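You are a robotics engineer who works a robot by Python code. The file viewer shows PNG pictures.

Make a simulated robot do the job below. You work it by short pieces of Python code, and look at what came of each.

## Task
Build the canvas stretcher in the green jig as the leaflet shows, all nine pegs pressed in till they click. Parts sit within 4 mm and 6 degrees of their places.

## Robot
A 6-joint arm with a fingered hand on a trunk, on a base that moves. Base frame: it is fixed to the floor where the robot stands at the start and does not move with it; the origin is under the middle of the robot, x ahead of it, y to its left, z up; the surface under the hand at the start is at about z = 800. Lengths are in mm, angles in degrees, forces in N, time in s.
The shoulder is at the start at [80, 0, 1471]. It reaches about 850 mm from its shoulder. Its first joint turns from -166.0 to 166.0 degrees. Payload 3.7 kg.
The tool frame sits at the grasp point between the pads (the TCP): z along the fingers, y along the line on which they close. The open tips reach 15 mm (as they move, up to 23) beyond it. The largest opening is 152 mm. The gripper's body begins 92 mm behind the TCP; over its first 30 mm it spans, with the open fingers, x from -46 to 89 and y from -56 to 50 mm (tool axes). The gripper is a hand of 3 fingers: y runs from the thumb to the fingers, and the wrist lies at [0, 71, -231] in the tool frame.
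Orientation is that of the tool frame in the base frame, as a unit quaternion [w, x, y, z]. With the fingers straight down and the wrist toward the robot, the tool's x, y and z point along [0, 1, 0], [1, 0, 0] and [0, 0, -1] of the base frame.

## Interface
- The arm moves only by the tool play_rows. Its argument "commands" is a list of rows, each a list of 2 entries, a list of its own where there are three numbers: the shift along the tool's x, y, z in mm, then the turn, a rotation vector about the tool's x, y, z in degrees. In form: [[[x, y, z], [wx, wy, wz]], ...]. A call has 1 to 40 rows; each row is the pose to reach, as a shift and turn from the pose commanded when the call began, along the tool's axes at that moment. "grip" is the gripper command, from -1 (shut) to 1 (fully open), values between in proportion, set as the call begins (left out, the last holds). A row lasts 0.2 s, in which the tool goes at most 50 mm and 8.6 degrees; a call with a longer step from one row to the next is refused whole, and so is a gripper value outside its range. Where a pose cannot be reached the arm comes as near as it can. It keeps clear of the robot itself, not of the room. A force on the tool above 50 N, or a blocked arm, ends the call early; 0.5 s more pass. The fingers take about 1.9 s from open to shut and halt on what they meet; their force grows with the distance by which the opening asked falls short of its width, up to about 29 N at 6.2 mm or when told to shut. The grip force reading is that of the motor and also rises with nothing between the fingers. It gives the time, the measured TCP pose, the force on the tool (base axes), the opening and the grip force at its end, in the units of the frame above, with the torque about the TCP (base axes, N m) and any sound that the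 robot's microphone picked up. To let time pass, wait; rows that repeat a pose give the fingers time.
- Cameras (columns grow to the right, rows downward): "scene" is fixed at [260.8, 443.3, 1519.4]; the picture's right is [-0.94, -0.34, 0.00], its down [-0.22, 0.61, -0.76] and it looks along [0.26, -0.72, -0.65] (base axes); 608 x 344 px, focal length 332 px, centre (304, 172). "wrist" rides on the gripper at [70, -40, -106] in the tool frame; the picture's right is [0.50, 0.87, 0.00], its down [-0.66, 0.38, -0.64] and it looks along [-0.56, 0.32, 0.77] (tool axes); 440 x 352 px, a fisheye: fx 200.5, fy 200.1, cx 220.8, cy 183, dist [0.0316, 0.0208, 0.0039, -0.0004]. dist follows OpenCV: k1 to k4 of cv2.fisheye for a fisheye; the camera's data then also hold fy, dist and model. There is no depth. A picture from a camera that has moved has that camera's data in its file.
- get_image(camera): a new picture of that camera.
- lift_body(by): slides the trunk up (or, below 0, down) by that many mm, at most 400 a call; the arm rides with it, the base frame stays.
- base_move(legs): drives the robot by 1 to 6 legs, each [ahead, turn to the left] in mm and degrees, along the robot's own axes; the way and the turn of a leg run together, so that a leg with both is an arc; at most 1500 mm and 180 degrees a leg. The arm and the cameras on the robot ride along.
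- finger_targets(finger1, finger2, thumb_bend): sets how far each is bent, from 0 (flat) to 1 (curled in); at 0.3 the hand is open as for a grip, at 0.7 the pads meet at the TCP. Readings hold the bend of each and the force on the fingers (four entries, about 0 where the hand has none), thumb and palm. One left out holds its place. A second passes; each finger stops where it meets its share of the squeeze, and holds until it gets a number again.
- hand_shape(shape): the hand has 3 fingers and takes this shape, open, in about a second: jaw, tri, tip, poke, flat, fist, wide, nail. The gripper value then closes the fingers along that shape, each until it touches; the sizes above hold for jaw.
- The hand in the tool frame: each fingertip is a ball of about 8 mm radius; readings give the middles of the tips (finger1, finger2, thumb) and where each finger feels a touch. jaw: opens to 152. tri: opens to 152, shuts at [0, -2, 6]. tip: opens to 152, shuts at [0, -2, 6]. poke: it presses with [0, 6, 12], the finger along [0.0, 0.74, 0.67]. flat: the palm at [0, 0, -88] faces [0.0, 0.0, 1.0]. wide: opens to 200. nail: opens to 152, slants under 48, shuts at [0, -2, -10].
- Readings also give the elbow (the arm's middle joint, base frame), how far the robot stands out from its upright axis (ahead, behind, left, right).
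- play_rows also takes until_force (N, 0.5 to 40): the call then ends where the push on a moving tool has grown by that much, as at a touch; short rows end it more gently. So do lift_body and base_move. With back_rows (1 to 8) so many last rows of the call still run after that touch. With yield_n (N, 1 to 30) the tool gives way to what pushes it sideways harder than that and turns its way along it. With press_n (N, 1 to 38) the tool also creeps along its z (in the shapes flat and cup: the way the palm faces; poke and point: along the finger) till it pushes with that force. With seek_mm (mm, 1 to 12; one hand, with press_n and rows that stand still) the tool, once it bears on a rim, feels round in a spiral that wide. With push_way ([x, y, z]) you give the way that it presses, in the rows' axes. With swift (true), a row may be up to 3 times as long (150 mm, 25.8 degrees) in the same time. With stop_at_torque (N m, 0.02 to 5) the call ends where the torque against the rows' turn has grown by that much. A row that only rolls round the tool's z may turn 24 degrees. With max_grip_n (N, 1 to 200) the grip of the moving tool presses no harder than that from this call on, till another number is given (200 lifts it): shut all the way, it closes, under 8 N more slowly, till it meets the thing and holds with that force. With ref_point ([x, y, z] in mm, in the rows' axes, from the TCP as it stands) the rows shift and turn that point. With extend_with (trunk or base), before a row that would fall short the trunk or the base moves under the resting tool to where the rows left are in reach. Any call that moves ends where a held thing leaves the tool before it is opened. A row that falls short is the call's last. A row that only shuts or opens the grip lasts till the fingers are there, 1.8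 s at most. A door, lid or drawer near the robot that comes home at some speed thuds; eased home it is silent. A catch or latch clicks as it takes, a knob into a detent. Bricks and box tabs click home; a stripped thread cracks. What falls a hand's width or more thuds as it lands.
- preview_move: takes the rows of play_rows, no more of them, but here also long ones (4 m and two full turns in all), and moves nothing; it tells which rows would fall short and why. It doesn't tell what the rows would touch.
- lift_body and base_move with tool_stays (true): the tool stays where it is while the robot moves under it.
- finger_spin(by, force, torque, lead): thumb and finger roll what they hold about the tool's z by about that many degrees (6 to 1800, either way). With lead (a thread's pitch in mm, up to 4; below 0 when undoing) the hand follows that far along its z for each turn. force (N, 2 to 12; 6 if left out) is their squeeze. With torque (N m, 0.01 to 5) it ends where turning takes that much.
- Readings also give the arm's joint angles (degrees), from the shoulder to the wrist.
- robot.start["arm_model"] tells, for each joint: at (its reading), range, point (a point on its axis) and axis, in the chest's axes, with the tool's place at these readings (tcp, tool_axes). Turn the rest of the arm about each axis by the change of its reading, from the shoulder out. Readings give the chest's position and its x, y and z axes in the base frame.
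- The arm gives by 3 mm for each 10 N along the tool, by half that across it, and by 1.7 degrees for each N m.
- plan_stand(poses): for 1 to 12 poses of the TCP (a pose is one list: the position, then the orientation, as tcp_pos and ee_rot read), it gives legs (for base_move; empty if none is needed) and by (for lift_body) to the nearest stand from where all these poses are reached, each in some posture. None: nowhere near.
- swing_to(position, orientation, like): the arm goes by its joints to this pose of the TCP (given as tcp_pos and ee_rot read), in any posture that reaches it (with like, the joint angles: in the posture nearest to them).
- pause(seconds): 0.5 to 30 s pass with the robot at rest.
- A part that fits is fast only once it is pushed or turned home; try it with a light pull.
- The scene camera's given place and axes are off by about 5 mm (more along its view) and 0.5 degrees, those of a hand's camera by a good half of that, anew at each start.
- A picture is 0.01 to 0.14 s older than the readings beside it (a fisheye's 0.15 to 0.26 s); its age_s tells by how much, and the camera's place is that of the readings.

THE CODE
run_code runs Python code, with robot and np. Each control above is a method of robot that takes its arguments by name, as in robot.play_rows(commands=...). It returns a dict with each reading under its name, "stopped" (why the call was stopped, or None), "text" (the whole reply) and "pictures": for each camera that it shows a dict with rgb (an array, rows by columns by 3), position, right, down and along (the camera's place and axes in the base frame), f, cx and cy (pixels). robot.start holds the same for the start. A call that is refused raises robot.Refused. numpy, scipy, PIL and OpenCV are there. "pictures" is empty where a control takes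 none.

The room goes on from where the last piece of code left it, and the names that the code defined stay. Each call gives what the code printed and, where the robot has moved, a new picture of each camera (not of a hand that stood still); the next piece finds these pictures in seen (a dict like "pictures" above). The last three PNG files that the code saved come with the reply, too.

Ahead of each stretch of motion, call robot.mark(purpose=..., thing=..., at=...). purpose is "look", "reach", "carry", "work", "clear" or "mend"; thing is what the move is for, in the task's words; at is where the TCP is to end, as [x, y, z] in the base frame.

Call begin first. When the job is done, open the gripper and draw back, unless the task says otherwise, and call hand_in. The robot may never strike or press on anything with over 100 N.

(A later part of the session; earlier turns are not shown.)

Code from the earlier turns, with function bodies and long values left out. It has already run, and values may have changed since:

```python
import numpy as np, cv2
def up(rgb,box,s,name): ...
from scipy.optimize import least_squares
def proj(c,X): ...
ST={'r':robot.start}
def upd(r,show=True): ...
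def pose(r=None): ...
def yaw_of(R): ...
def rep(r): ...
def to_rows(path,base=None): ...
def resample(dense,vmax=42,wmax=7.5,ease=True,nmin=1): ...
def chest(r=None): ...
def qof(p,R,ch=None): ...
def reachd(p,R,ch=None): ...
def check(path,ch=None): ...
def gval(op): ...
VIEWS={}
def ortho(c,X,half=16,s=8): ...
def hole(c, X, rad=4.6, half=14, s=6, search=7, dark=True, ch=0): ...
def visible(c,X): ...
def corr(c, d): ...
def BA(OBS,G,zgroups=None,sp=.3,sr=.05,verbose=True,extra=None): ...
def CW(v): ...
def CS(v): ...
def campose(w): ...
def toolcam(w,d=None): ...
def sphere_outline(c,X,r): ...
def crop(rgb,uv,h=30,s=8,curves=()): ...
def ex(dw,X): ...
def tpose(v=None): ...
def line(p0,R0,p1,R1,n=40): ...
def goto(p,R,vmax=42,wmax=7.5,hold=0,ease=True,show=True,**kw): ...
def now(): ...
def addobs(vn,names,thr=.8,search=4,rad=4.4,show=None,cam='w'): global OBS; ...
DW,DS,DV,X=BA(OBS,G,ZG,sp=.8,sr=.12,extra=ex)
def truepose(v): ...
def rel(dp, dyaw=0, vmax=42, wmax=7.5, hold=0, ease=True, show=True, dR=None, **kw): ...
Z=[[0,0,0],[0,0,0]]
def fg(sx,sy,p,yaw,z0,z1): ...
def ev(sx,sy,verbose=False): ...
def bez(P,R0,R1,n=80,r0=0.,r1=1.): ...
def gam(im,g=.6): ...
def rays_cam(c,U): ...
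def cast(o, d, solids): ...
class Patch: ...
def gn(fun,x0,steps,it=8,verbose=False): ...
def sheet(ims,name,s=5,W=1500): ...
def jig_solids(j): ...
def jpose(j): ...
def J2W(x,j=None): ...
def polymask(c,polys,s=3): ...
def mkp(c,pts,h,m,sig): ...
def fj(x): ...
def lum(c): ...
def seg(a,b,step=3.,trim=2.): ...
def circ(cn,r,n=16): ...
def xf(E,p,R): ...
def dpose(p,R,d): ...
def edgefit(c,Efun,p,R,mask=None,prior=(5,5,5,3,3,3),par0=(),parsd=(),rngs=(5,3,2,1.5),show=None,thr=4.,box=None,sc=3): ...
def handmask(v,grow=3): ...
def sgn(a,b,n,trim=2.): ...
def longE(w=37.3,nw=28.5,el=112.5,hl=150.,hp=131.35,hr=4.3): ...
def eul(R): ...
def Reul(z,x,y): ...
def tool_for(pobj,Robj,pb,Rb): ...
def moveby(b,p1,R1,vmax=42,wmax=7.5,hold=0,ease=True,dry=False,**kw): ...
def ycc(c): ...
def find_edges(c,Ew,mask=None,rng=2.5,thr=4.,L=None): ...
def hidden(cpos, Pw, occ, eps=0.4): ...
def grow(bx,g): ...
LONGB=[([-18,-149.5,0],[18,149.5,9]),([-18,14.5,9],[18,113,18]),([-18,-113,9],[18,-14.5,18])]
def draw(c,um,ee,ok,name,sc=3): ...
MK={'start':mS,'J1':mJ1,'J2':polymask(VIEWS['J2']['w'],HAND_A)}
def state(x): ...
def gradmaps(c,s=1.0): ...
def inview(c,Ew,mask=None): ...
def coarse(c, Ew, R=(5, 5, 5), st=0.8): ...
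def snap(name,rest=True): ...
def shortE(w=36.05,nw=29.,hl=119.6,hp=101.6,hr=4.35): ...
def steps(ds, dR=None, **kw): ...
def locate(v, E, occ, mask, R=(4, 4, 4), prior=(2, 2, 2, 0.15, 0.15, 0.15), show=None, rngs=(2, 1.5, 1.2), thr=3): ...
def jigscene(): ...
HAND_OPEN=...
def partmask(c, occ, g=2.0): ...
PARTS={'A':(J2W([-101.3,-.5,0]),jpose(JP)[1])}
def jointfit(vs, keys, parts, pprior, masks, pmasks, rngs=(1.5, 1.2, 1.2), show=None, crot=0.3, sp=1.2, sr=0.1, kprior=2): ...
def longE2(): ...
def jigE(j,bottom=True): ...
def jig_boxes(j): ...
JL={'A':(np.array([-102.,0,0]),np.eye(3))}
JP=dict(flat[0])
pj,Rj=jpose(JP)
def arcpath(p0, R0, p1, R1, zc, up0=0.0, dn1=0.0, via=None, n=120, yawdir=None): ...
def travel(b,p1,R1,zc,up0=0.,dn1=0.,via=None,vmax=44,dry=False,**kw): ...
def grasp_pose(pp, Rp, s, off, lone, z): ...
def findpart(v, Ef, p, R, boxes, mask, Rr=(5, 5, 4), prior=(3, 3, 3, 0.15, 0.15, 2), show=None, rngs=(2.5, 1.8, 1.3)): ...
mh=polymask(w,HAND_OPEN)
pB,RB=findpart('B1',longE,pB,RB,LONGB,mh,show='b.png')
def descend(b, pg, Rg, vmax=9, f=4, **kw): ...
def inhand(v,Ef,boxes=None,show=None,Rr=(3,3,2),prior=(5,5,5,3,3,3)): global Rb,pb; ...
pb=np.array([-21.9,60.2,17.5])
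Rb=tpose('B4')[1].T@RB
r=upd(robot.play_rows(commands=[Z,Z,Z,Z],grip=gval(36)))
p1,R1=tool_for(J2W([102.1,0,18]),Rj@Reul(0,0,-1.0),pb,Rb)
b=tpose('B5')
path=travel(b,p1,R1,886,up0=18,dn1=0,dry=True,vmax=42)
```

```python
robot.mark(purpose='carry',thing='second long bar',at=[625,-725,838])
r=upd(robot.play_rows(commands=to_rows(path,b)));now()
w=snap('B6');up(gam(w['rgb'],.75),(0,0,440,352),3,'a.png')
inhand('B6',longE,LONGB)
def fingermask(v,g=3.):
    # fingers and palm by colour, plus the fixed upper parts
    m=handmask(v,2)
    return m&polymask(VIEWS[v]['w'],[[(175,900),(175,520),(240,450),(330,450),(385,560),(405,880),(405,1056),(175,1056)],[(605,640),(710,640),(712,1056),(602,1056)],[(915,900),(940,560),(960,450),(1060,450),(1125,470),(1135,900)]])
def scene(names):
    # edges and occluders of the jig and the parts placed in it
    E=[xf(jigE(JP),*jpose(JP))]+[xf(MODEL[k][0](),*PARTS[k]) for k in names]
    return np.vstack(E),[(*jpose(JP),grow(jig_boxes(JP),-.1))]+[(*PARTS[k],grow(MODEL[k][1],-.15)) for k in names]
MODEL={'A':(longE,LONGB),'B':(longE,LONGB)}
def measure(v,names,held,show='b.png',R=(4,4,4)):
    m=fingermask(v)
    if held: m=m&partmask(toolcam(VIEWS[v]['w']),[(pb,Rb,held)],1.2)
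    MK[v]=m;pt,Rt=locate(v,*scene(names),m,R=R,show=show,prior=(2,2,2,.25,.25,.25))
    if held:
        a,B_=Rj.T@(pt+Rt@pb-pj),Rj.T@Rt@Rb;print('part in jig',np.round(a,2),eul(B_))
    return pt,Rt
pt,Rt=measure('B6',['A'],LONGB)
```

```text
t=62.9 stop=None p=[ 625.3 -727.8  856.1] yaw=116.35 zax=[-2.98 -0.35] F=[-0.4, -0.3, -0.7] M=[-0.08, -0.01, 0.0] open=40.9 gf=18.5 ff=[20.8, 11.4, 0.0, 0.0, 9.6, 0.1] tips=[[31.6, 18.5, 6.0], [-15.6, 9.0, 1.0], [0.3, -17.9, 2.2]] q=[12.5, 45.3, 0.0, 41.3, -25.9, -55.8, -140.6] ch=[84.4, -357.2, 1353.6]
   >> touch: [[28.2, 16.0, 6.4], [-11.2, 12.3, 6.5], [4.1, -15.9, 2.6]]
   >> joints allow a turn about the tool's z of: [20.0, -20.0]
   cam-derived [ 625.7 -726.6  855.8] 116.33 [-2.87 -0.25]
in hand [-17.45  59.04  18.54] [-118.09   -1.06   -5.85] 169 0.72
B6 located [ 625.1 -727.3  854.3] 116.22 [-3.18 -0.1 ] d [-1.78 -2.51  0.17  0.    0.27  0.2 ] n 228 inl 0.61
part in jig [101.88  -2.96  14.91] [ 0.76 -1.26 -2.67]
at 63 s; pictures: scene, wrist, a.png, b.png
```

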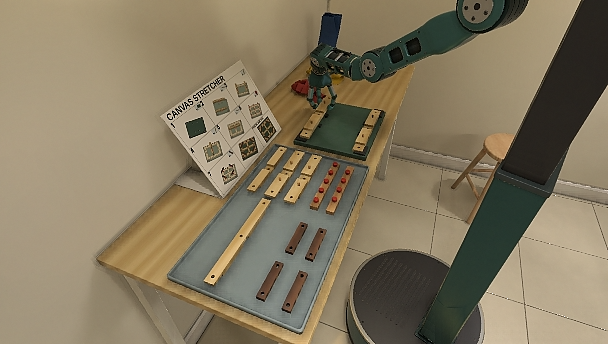

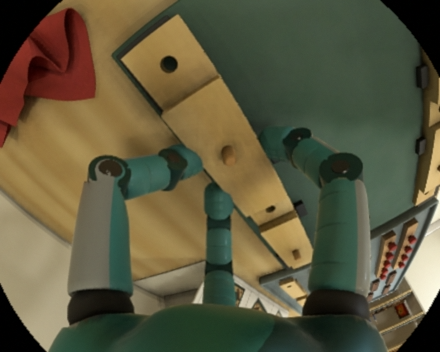

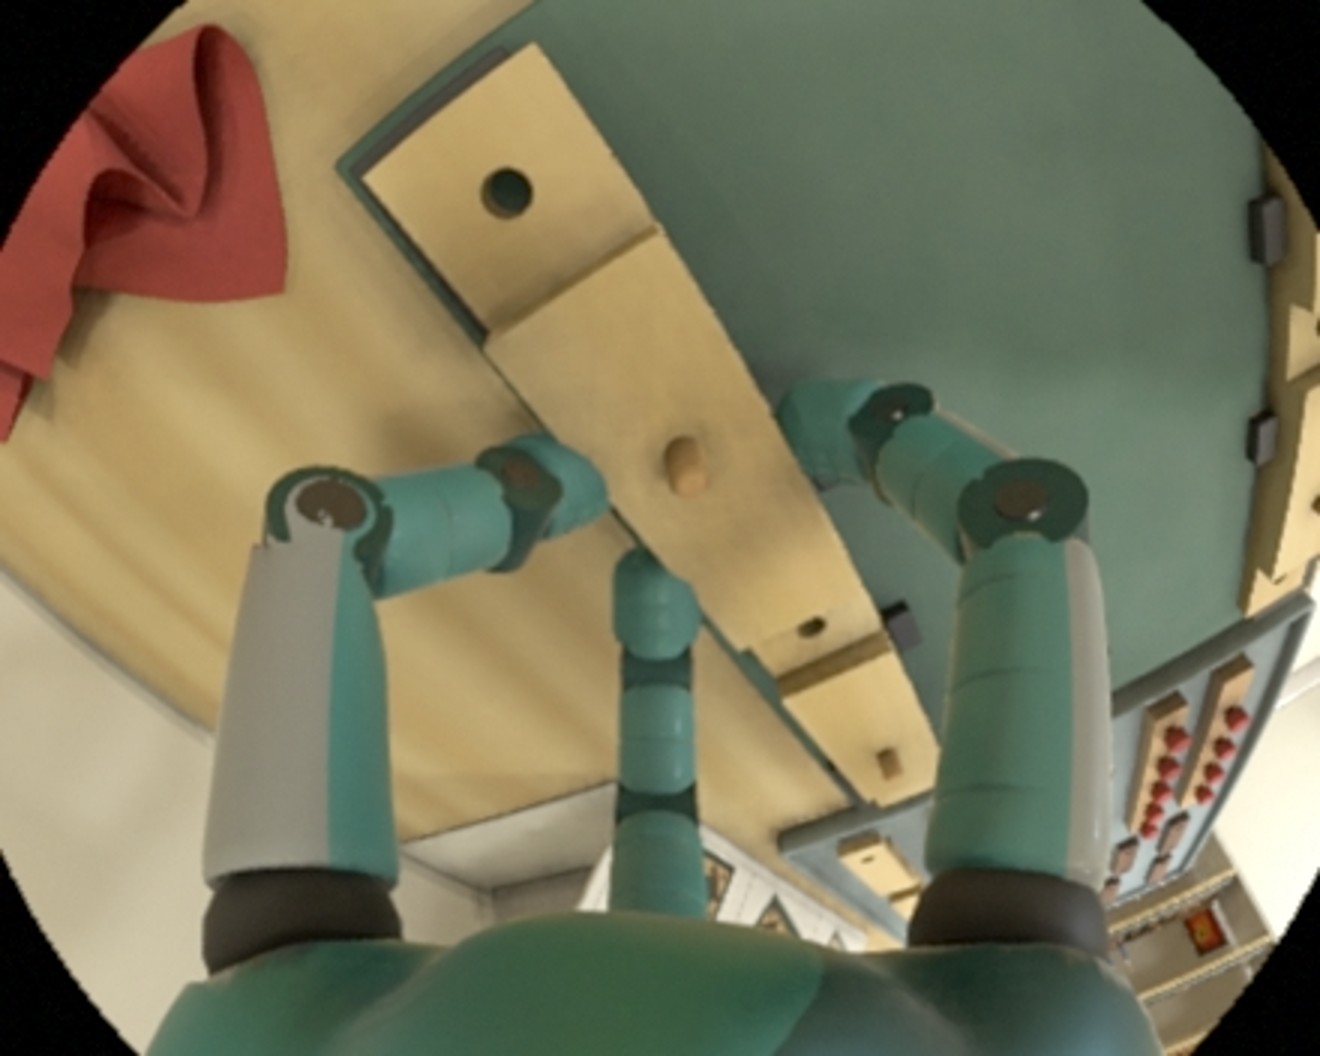

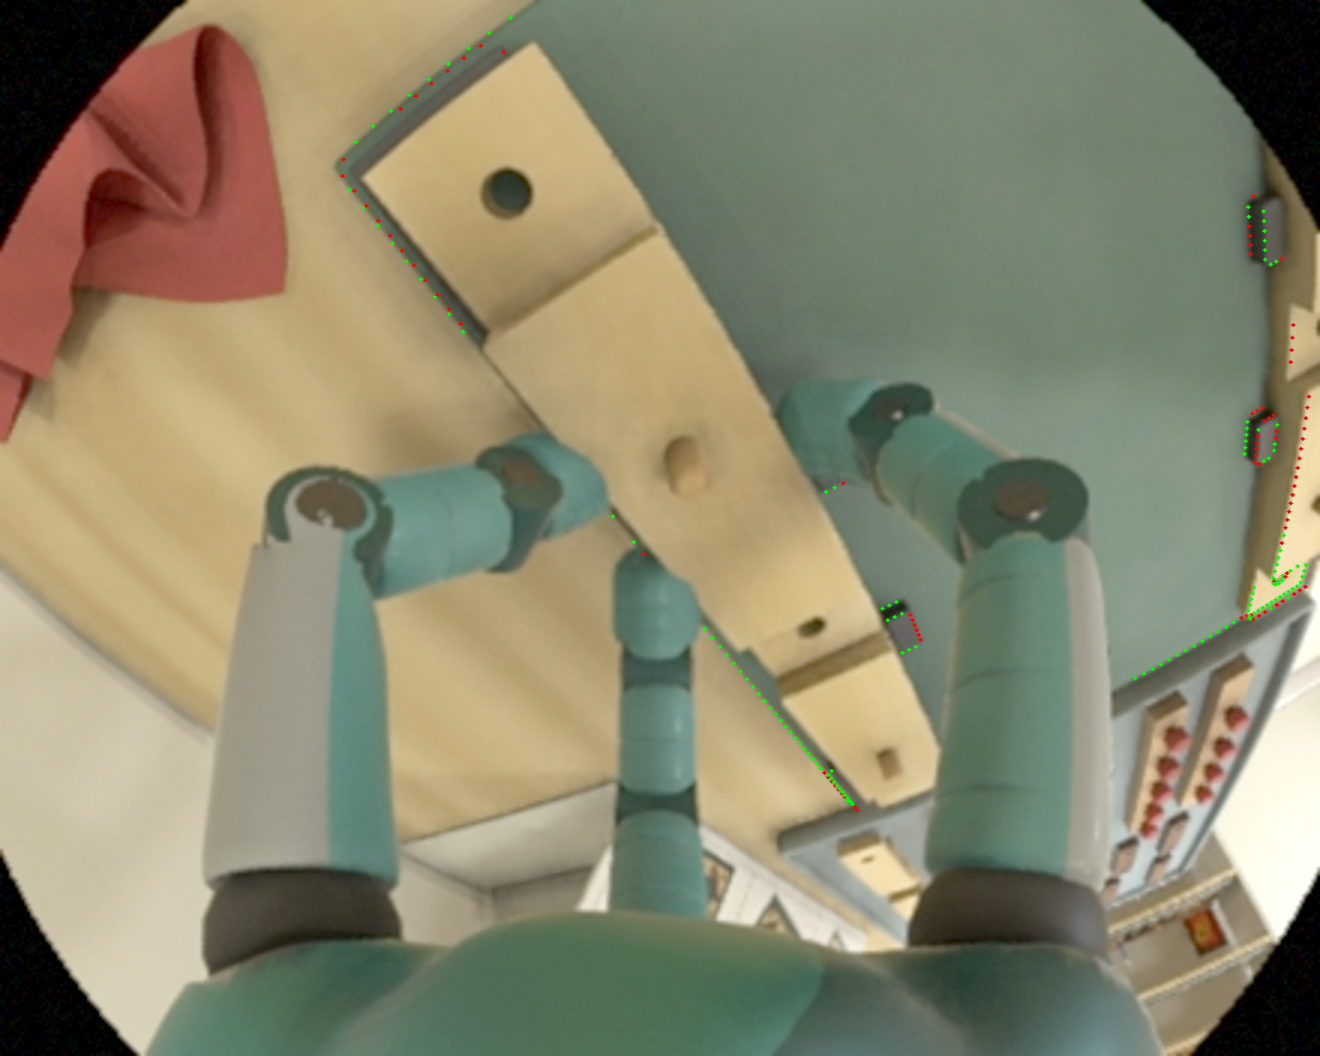

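```python
_jigE=jigE
JP.update(Px=138.1,Py=168.1,rb=2.8)
def jigEc(j,cpos):
    # jig edges with the plate's rounded outline as seen from cpos (jig frame)
    E=_jigE(j).copy();m=len(E)//2;rb=j['rb'];ok=np.ones(len(E),bool)
    for h,a in((0,1),(m,-1)):
        for sl,ax,P_ in((slice(h,h+60),0,j['Px']),(slice(h+60,h+110),1,j['Py'])):
            du=(P_-rb)-a*cpos[ax];dz=cpos[2]+rb;L=np.hypot(du,dz)
            E[sl,ax]=a*(P_-rb+rb*dz/L);E[sl,2]=-rb+rb*du/L
            if du<0: E[sl,ax]=a*P_;E[sl,2]=-j['T']+rb;ok[sl]=du>-12
    return E,ok
def scene(names,v):
    pj,Rj=jpose(JP);E,ok=jigEc(JP,Rj.T@(corr(VIEWS[v]['w'],DW)['position']-pj))
    E=[xf(E[ok],pj,Rj)]+[xf(MODEL[k][0](),*PARTS[k]) for k in names]
    return np.vstack(E),[(pj,Rj,grow(jig_boxes(JP),-.1))]+[(*PARTS[k],grow(MODEL[k][1],-.15)) for k in names]
def jointfit(vs,keys,pprior,rngs=(1.5,1.2,1.2),show=None,crot=.3,sp=1.2,sr=.15,kprior=2,apply=False):
    # vs: {view:[parts lying in the jig]}
    n=len(keys);pn=list(pprior);m=6*len(pn);c0={v:corr(VIEWS[v]['w'],DW) for v in vs}
    x=np.r_[[JP[k] for k in keys],np.zeros(m),np.zeros(3),np.concatenate([DV.get(v,np.zeros(6)) for v in vs])];x0=x.copy();x0[n+m:]=0
    def state(x):
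        j=dict(JP);j.update(zip(keys,x));pj,Rj=jpose(j)
        PP={k:(lambda a:(pj+Rj@a[0],Rj@a[1]))(dpose(*JL[k],x[n+6*i:n+6*i+6])) for i,k in enumerate(pn)}
        d={v:x[n+m+3+6*i:n+m+9+6*i] for i,v in enumerate(vs)}
        return j,PP,{v:corr(c0[v],d[v]) for v in vs},d
    PE={k:MODEL[k][0]() for k in pn};cache={}
    def JE(j,v):
        key=(v,)+tuple(j[k] for k in keys)
        if key not in cache:
            if len(cache)>400: cache.clear()
            pj,Rj=jpose(j);E,ok=jigEc(j,Rj.T@(c0[v]['position']-pj));cache[key]=(xf(E,pj,Rj),ok)
        return cache[key]
    for rng in rngs:
        j,PP,cs,d=state(x);F=[]
        for v in vs:
            occ=[(*jpose(j),grow(jig_boxes(j),-.1))]+[(*PP[k],grow(MODEL[k][1],-.15)) for k in vs[v]]
            E,o2=JE(j,v);u,nn,ok,st=find_edges(cs[v],E,MK[v]&partmask(cs[v],[(*PP[k],MODEL[k][1]) for k in vs[v]],1.),rng,3);ok&=o2&~hidden(cs[v]['position'],E[:,:3],occ)
            if v=='start': ok&=(E[:,2]<j['zt']-.01)&(E[:,1]<-560)
            F.append((v,None,u,nn,ok))
            for k in vs[v]:
                Ek=xf(PE[k],*PP[k]);u,nn,ok,st=find_edges(cs[v],Ek,MK[v],rng,4);ok&=~hidden(cs[v]['position'],Ek[:,:3],occ);F.append((v,k,u,nn,ok))
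        def f(x,det=False):
            j,PP,cs,d=state(x)
            r=[((proj(cs[v],(JE(j,v)[0] if k is None else xf(PE[k],*PP[k]))[ok,:3])-u[ok])*nn[ok]).sum(1)/.4 for v,k,u,nn,ok in F]
            if det: return r
            cr=x[n+m:n+m+3];r+=[(x[:n]-x0[:n])/kprior,x[n:n+m]/np.concatenate([pprior[k] for k in pn]),cr/crot]
            for v in vs: r+=[(d[v]-DV['start'])/[.1,.1,.1,.01,.01,.01]] if v=='start' else [d[v][:3]/sp,(d[v][3:]-cr)/sr]
            return np.concatenate(r)
        s=least_squares(f,x,loss='soft_l1',f_scale=1.,max_nfev=15);x=s.x
    j,PP,cs,d=state(x);pj,Rj=jpose(j)
    print('cost %.1f'%s.cost,{k:round(float(j[k]),2) for k in keys},'common rot',np.round(x[n+m:n+m+3],2))
    for v in vs: print(' ',v,np.round(d[v],2))
    for k in pn: print(' ',k,np.round(Rj.T@(PP[k][0]-pj),2),eul(Rj.T@PP[k][1]))
    if show:
        um=[];ee=[]
        for (v,k,u,nn,ok),e in zip(F,f(x,True)):
            if v==show: um.append(u[ok]);ee.append(e*.4)
        um=np.vstack(um);draw(cs[show],um,np.concatenate(ee),np.ones(len(um),bool),'a.png')
    if apply:
        JP.update(j);DV.update(d);globals().update(pj=pj,Rj=Rj)
        for k in pn: PARTS[k]=PP[k];JL[k]=(Rj.T@(PP[k][0]-pj),Rj.T@PP[k][1])
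    return j,PP,d
def measure(v,names,held,show='b.png',R=(4,4,4)):
    m=fingermask(v)
    if held: m=m&partmask(toolcam(VIEWS[v]['w']),[(pb,Rb,held)],1.2)
    MK[v]=m;pt,Rt=locate(v,*scene(names,v),m,R=R,show=show,prior=(2,2,2,.25,.25,.25))
    if held:
        a,B_=Rj.T@(pt+Rt@pb-pj),Rj.T@Rt@Rb;print('part in jig',np.round(a,2),eul(B_))
    return pt,Rt
inhand('B6',longE,LONGB,show='c.png',prior=(5,5,5,3,5,3))
pt,Rt=measure('B6',['A'],LONGB,show=None)
MK['J8']=mh
keys='cx cy a zt Px Py rb Ix Iy ws hs ex ey Kx wk Ky lk'.split()
j,PP,d=jointfit({'start':[],'J1':[],'J3':[],'J8':['A'],'B6':['A']},keys,{'A':[2,2,.01,.01,.01,1]},rngs=(2,1.5,1.2),show='B6',apply=True)
pt,Rt=truepose('B6');print('part in jig',np.round(Rj.T@(pt+Rt@pb-pj),2),eul(Rj.T@Rt@Rb))
```

```text
in hand [-17.63  59.3   19.25] [-118.74   -2.89   -5.3 ] 184 0.9
B6 located [ 625.6 -728.9  856.1] 116.21 [-3.02 -0.33] d [-2.47 -1.92 -1.9   0.1   0.05  0.06] n 222 inl 0.75
part in jig [102.53  -4.24  15.73] [ 0.19 -3.34 -2.28]
cost 157.3 {'cx': 511.23, 'cy': -658.13, 'a': -2.47, 'zt': 821.91, 'Px': 137.57, 'Py': 167.32, 'rb': 2.84, 'Ix': 121.25, 'Iy': 150.64, 'ws': 11.32, 'hs': 5.86, 'ex': 91.12, 'ey': 110.49, 'Kx': 83.33, 'wk': 10.02, 'Ky': 39.87, 'lk': 9.92} common rot [ 0.06 -0.08  0.01]
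  start [-0.05 -0.11  0.37 -0.03 -0.01 -0.05]
  J1 [ 0.56  0.47  0.82  0.06 -0.05  0.04]
  J3 [ 0.63  0.51 -0.73  0.1  -0.21  0.03]
  J8 [ 1.11  0.62 -0.77 -0.   -0.14 -0.  ]
  B6 [-0.6  -1.18 -1.4   0.09  0.06  0.  ]
  A [-101.43   -0.43   -0.  ] [-0.04 -0.01 -0.  ]
part in jig [102.16  -3.68  15.32] [ 0.17 -3.35 -2.31]
at 63 s; pictures: c.png, a.png
```

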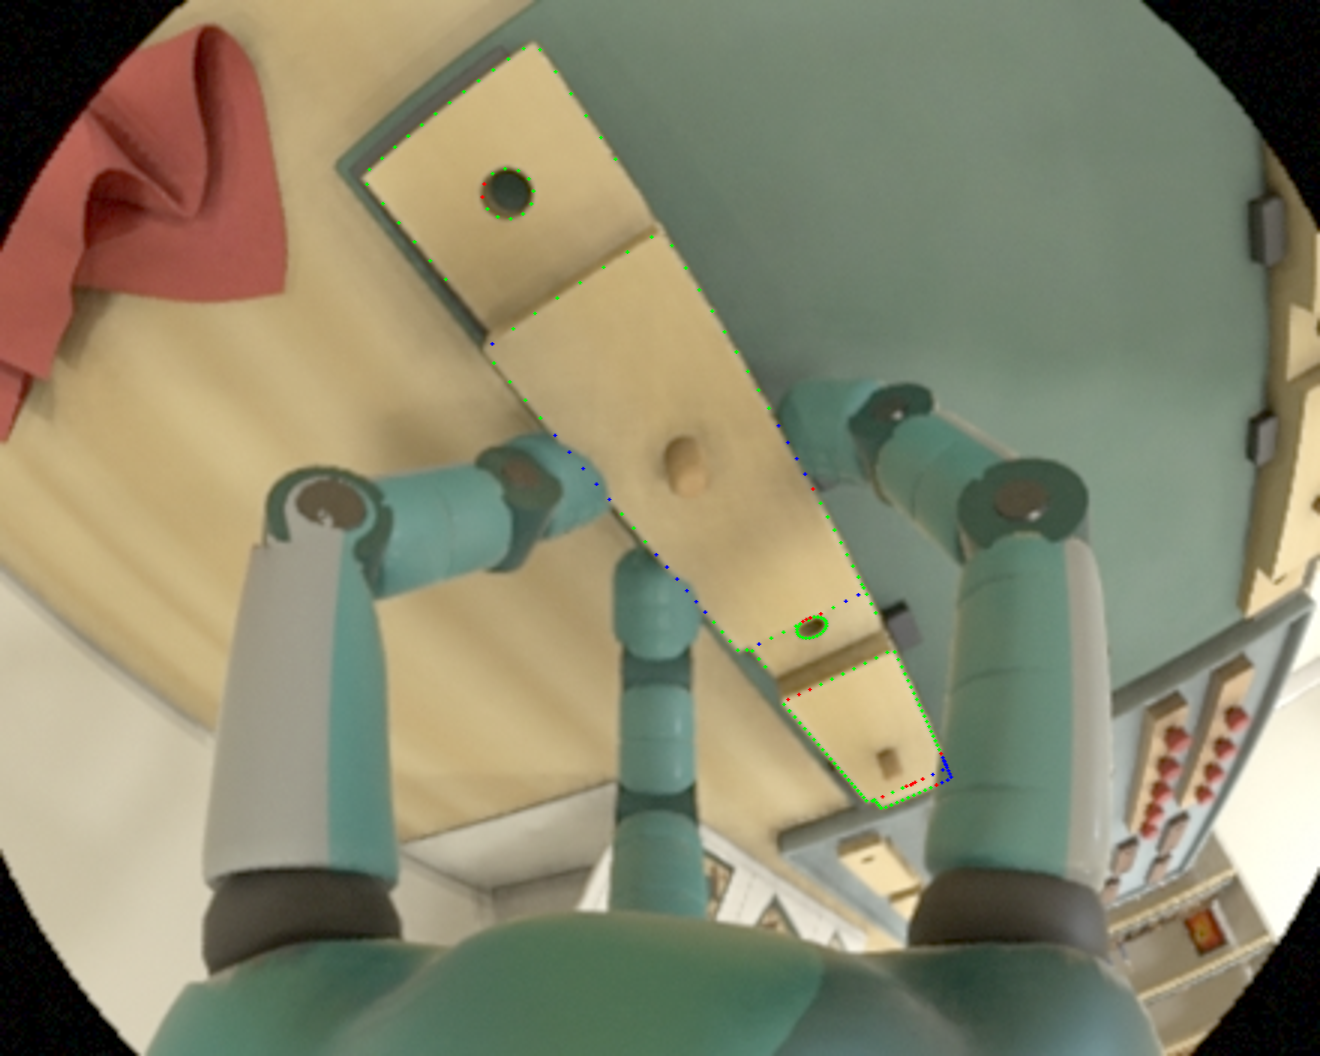

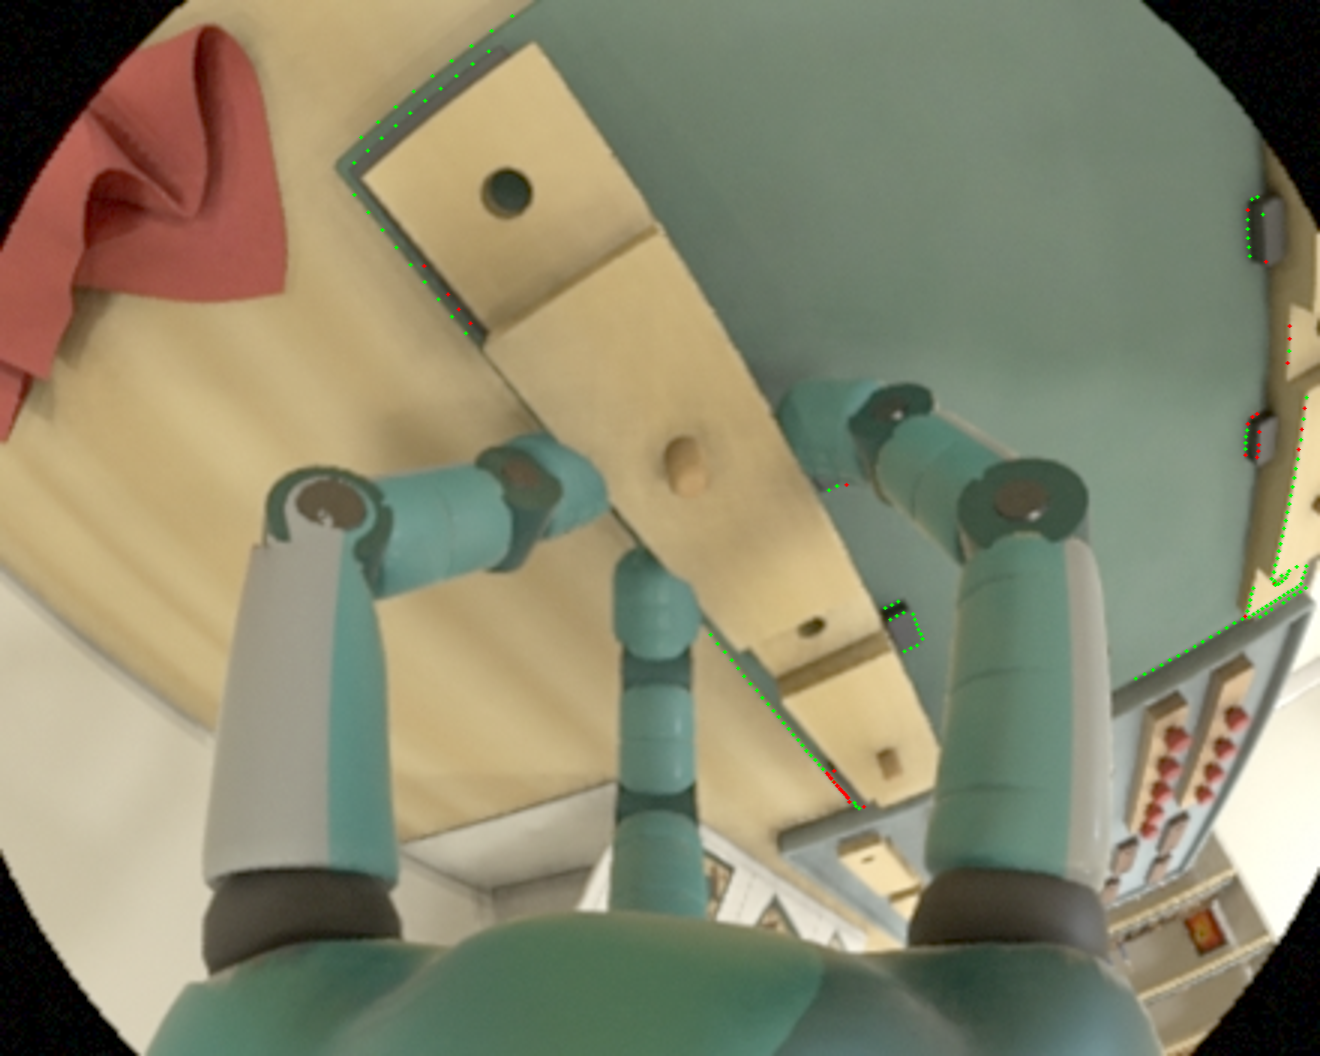

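```python
def nudge(v,tp,te,vmax=6,dry=False,**kw):
    pt,Rt=truepose(v);p1,R1=tool_for(J2W(tp),Rj@Reul(*te),pb,Rb)
    print('shift',np.round(p1-pt,1),'reach %.1f'%reachd(p1,R1))
    r=moveby((pt,Rt),p1,R1,vmax=vmax,wmax=2,ease=False,dry=dry,**kw);return r
for pitch in(0,-1.):
    nudge('B6',[102.3,0,0],[0,pitch,-2],dry=True)
```

```text
shift [  0.2   2.6 -19. ] reach 602.0
rows 4 min joint margin 26.5 max reach 602.0
every row is in reach
fingertips at the last pose, as now bent (base frame): [[588.0, -720.0, 832.0], [635.0, -708.0, 834.0], [633.0, -740.0, 832.0]]
shift [  0.2   2.9 -17.9] reach 600.0
rows 4 min joint margin 29.2 max reach 600.0
every row is in reach
fingertips at the last pose, as now bent (base frame): [[588.0, -720.0, 833.0], [635.0, -708.0, 834.0], [633.0, -739.0, 833.0]]
at 63 s; pictures: scene, wrist
```

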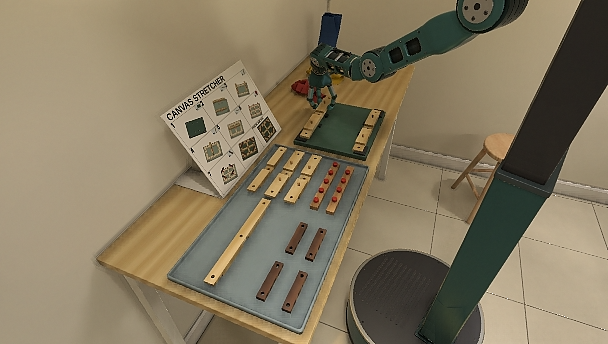

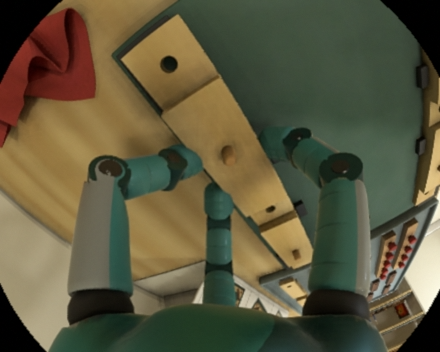

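```python
r=nudge('B6',[102.3,0,10],[0,-.2,-2.0],vmax=4)
w=snap('B7');inhand('B7',longE,LONGB);inhand('B7',longE,LONGB)
pt,Rt=measure('B7',['A'],LONGB)
```

```text
shift [ 0.2  2.7 -8.7] reach 597.0
t=64.4 stop=None p=[ 625.7 -723.4  845.7] yaw=116.09 zax=[-3.4   2.97] F=[0.6, 0.9, -0.6] M=[-0.02, -0.02, 0.03] open=40.4 gf=17.9 ff=[21.4, 11.7, 0.0, 0.0, 9.8, 0.1] tips=[[32.5, 19.2, 7.3], [-14.6, 8.9, 2.3], [0.3, -17.9, 2.2]] q=[13.1, 48.9, 0.0, 32.3, -24.1, -52.5, -139.6] ch=[84.4, -357.4, 1353.6]
   >> touch: [[28.2, 15.9, 6.8], [-11.0, 11.1, 7.6], [3.9, -15.8, 1.4]]
   >> joints allow a turn about the tool's z of: [10.0, -20.0]
in hand [-17.28  59.33  20.21] [-118.58   -3.69   -5.18] 185 0.94
in hand [-17.28  59.33  20.21] [-118.58   -3.69   -5.18] 184 0.94
B7 located [ 625.4 -724.2  846.8] 116.14 [-3.39  2.99] d [ 0.73 -0.73 -0.85  0.06  0.03 -0.03] n 220 inl 0.74
part in jig [102.51   0.2    8.54] [ 0.22 -0.84 -1.67]
at 65 s; pictures: scene, wrist, b.png
```

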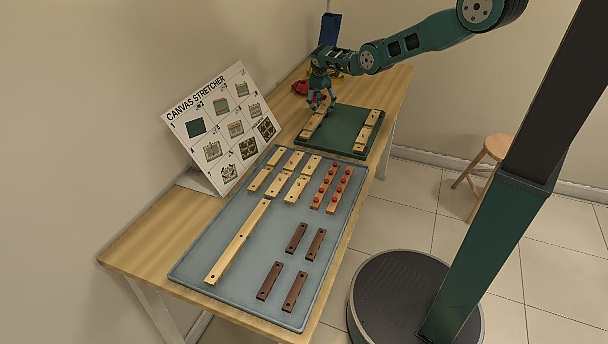

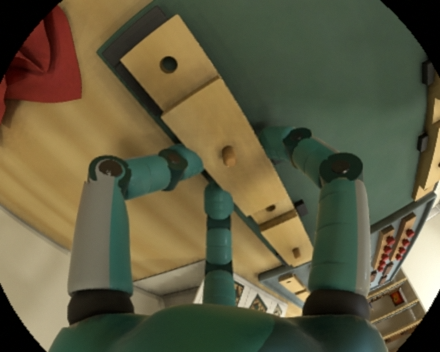

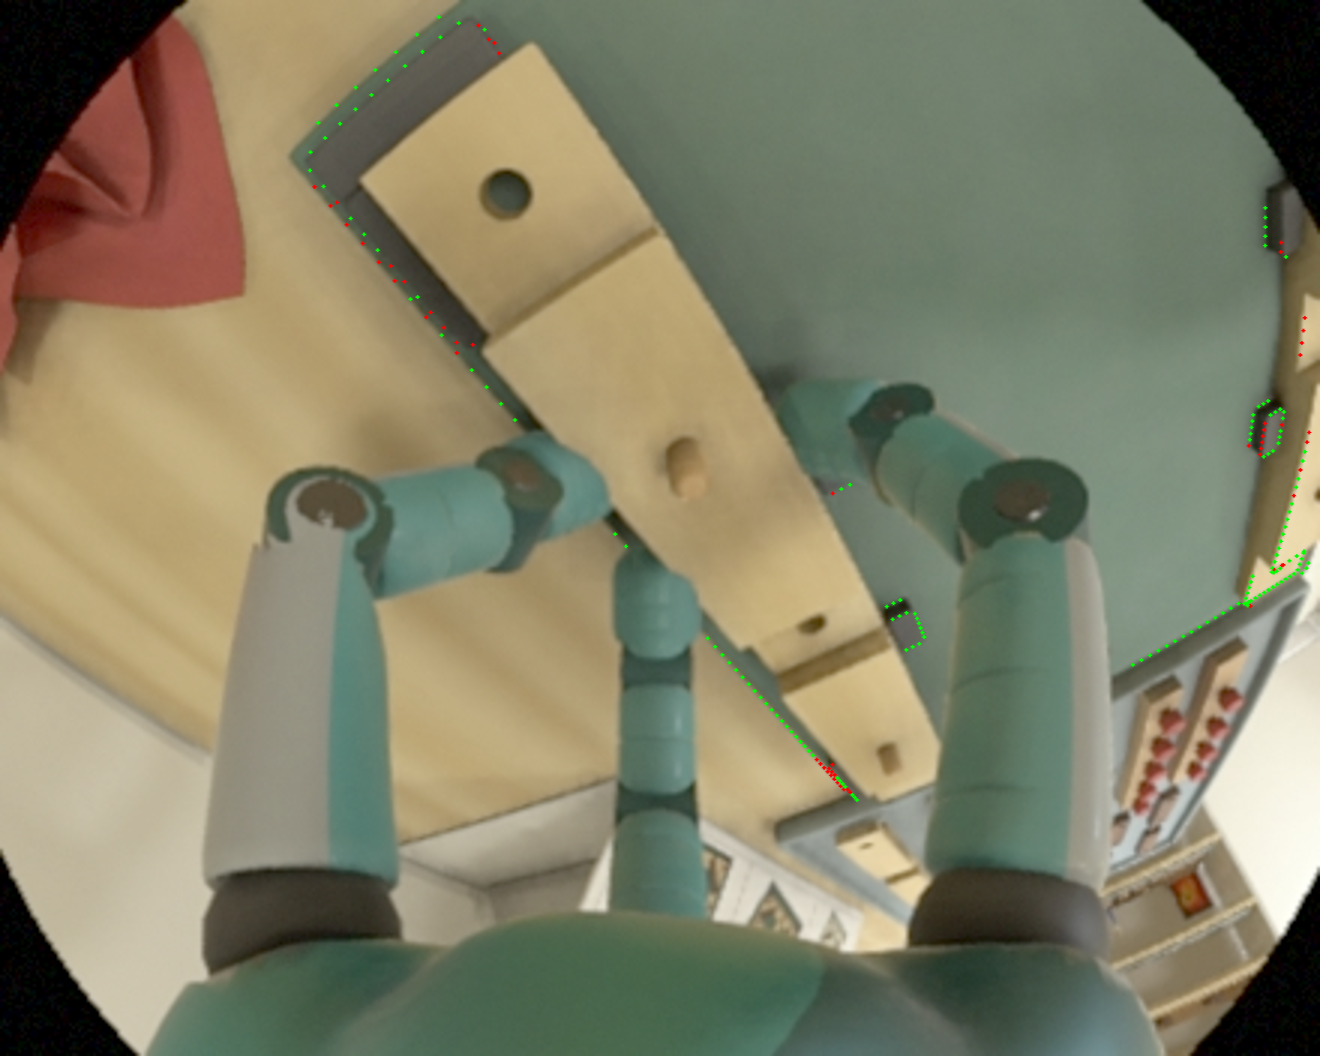

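```python
r=steps([[-.4,0,-1.5],[-.45,0,-3.5],[-.45,0,-5.5],[-.45,0,-7.5],[-.45,0,-9.5],[-.45,0,-11.5],[-.45,0,-13.5]],dR=[0,0,-.2],until_force=4)
w=snap('B8');rep(ST['r']);inhand('B8',longE,LONGB);inhand('B8',longE,LONGB)
pt,Rt=measure('B8',['A'],LONGB)
```

```text
t=67.0 stop=stopped in row 7: the force on the tool changed by as much as was asked; the commanded pose now lies on the row's line, as far along as the tool got p=[ 624.9 -723.9  835.4] yaw=115.98 zax=[-3.31  3.12] F=[0.2, -0.2, -1.2] M=[0.02, 0.0, 0.0] open=40.4 gf=17.9 ff=[21.6, 13.1, 0.1, 0.0, 8.5, 0.0] tips=[[32.5, 19.2, 7.3], [-14.6, 8.9, 2.3], [0.3, -17.9, 2.2]] q=[13.2, 50.9, 0.0, 25.7, -25.5, -48.4, -137.2] ch=[84.0, -357.3, 1353.6]
   >> touch: [[27.8, 16.0, 6.1], [-9.4, 10.4, 7.9], [4.3, -14.4, 1.2]]
   >> joints allow a turn about the tool's z of: [0.0, -20.0]
   >> stopped in row 7: the force on the tool changed by as much as was asked; the commanded pose now lies on the row's line, as far along as the tool got
   cam-derived [ 626.  -723.2  836.4] 116.04 [-3.24  3.06]
t=67.5 stop=None p=[ 624.6 -723.8  835.4] yaw=115.98 zax=[-3.31  3.12] F=[0.8, -2.2, -0.3] M=[-0.02, -0.03, -0.03] open=40.4 gf=17.8 ff=[21.5, 14.1, 0.1, 0.0, 8.1, 0.1] tips=[[32.5, 19.2, 7.3], [-14.6, 8.9, 2.3], [0.3, -17.9, 2.2]] q=[13.2, 50.3, 0.0, 27.0, -25.3, -49.0, -137.5] ch=[84.5, -357.8, 1353.6]
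   >> mean force: [0.23, -1.17, 0.89]
   >> touch: [[27.5, 16.3, 5.8], [-9.3, 10.9, 7.9], [4.6, -15.1, 2.7]]
in hand [-17.24  59.45  19.17] [-118.61   -2.68   -4.99] 182 0.93
in hand [-17.24  59.45  19.18] [-118.61   -2.68   -4.98] 183 0.93
B8 located [ 624.7 -724.   836.6] 115.99 [-3.31  3.1 ] d [ 0.13 -1.02 -0.88 -0.02  0.07  0.1 ] n 186 inl 0.82
part in jig [101.92   0.42  -0.56] [-0.03  0.27 -1.53]
at 68 s; pictures: scene, wrist, b.png
```

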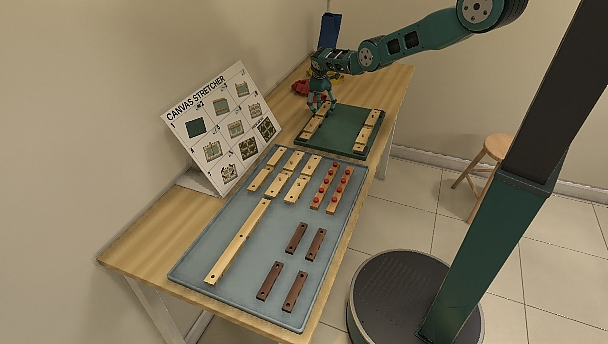

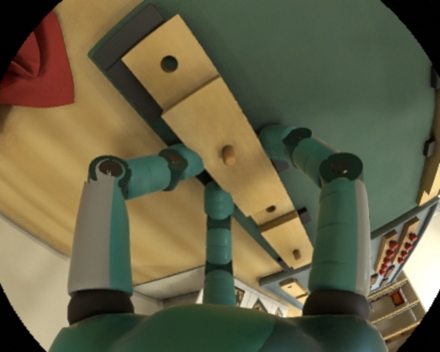

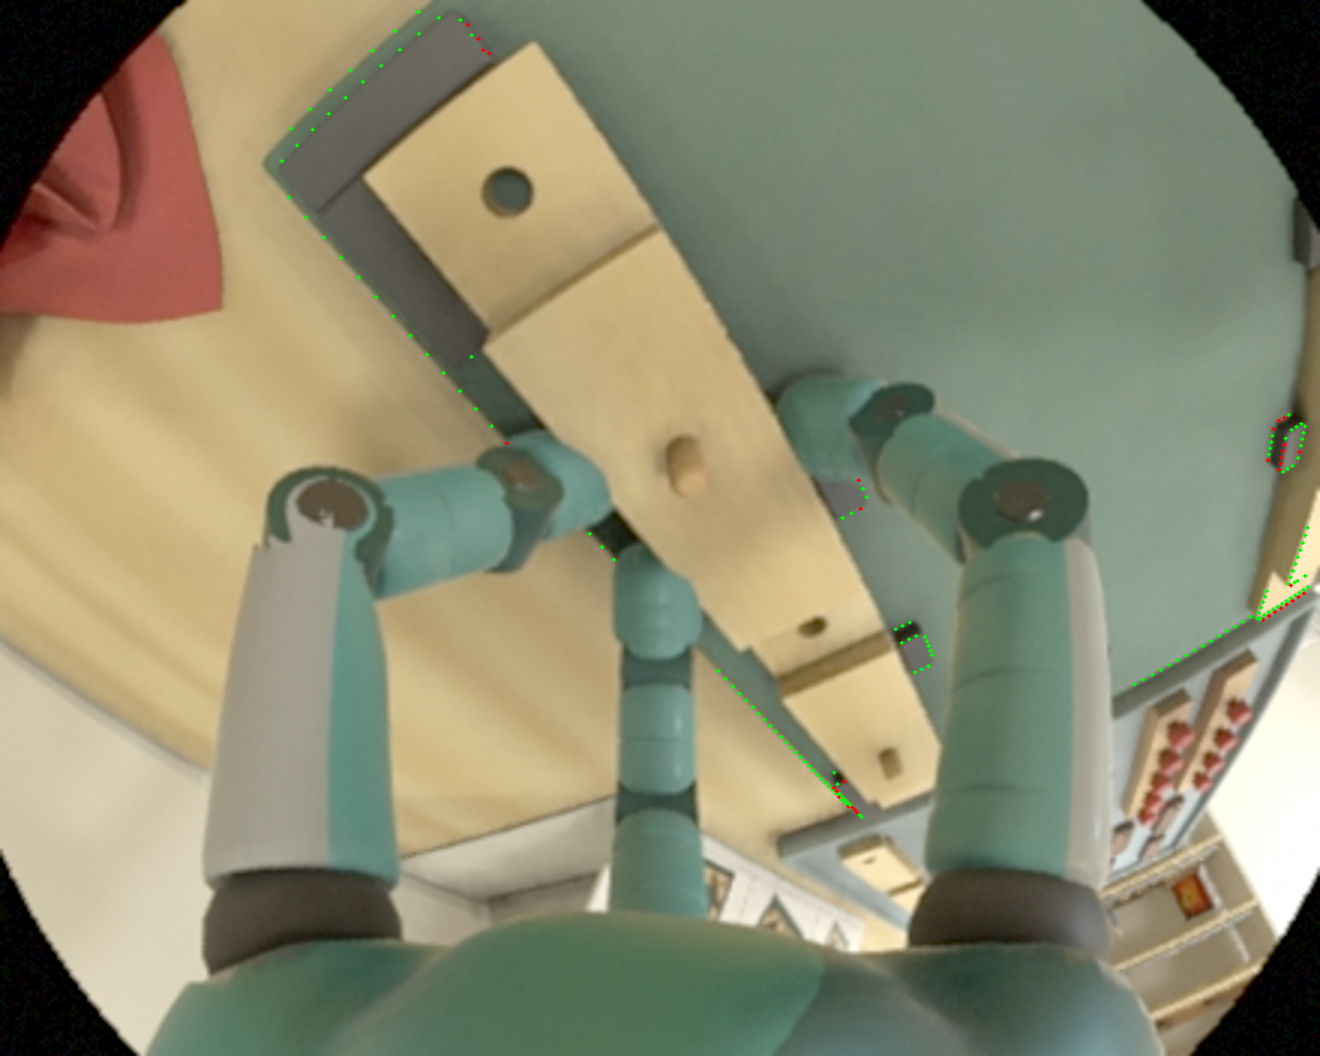

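```python
PARTS['B']=(J2W([101.9,.4,0]),Rj.copy());JL['B']=(np.array([101.9,.4,0]),np.eye(3))
robot.mark(purpose='clear',thing='second long bar',at=[625,-724,890])
r=steps([[0,0,0],[0,0,2.5],[0,0,6],[0,0,12],[0,0,24],[0,0,40],[0,0,52]],grip=gval(66))
w=snap('B9');up(gam(w['rgb'],.75),(0,0,440,352),3,'c.png')
pt,Rt=measure('B9',['A','B'],None,show=None);MK['B9']&=polymask(w,HAND_OPEN)
j,PP,d=jointfit({'start':[],'J1':[],'J8':['A'],'B6':['A'],'B9':['A','B']},keys,{'A':[2,2,.01,.01,.01,1],'B':[2,2,.01,.01,.01,1]},show='B9',apply=True)
```

```text
t=70.0 stop=None p=[ 626.  -724.6  887.4] yaw=115.98 zax=[-3.31  3.12] F=[0.2, 0.3, 0.0] M=[0.01, 0.0, 0.02] open=66.8 gf=0.0 ff=[0.1, 0.1, 0.1, 0.0, 0.1, 0.0] tips=[[36.0, 20.9, 6.1], [-35.9, 20.5, 6.0], [-0.7, -40.4, 5.8]] q=[13.2, 46.1, 0.0, 47.3, -21.0, -63.9, -145.2] ch=[83.9, -357.4, 1352.7]
   >> joints allow a turn about the tool's z of: [30.0, -20.0]
   cam-derived [ 626.2 -723.2  888.5] 116.11 [-3.33  3.04]
B9 located [ 625.2 -723.8  889.3] 116.0 [-3.35  2.9 ] d [ 1.01 -0.04 -1.33  0.11 -0.15  0.03] n 640 inl 0.79
cost 263.5 {'cx': 511.24, 'cy': -658.0, 'a': -2.47, 'zt': 821.61, 'Px': 137.55, 'Py': 167.3, 'rb': 2.14, 'Ix': 121.32, 'Iy': 150.7, 'ws': 11.35, 'hs': 6.14, 'ex': 91.31, 'ey': 110.62, 'Kx': 83.28, 'wk': 9.85, 'Ky': 39.83, 'lk': 9.73} common rot [ 0.06 -0.06  0.02]
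  start [-0.04 -0.11  0.38 -0.03 -0.01 -0.05]
  J1 [ 0.54  0.58  0.85  0.05 -0.04  0.05]
  J8 [ 1.1   0.59 -0.67 -0.02 -0.12 -0.02]
  B6 [-0.52 -1.08 -1.33  0.11  0.01  0.  ]
  B9 [ 0.61 -0.04 -0.86  0.12 -0.1   0.06]
  A [-101.31   -0.45   -0.01] [-0.02 -0.01 -0.  ]
  B [102.16   0.41  -0.  ] [ 0.07 -0.   -0.  ]
at 71 s; pictures: scene, wrist, c.png, a.png
```

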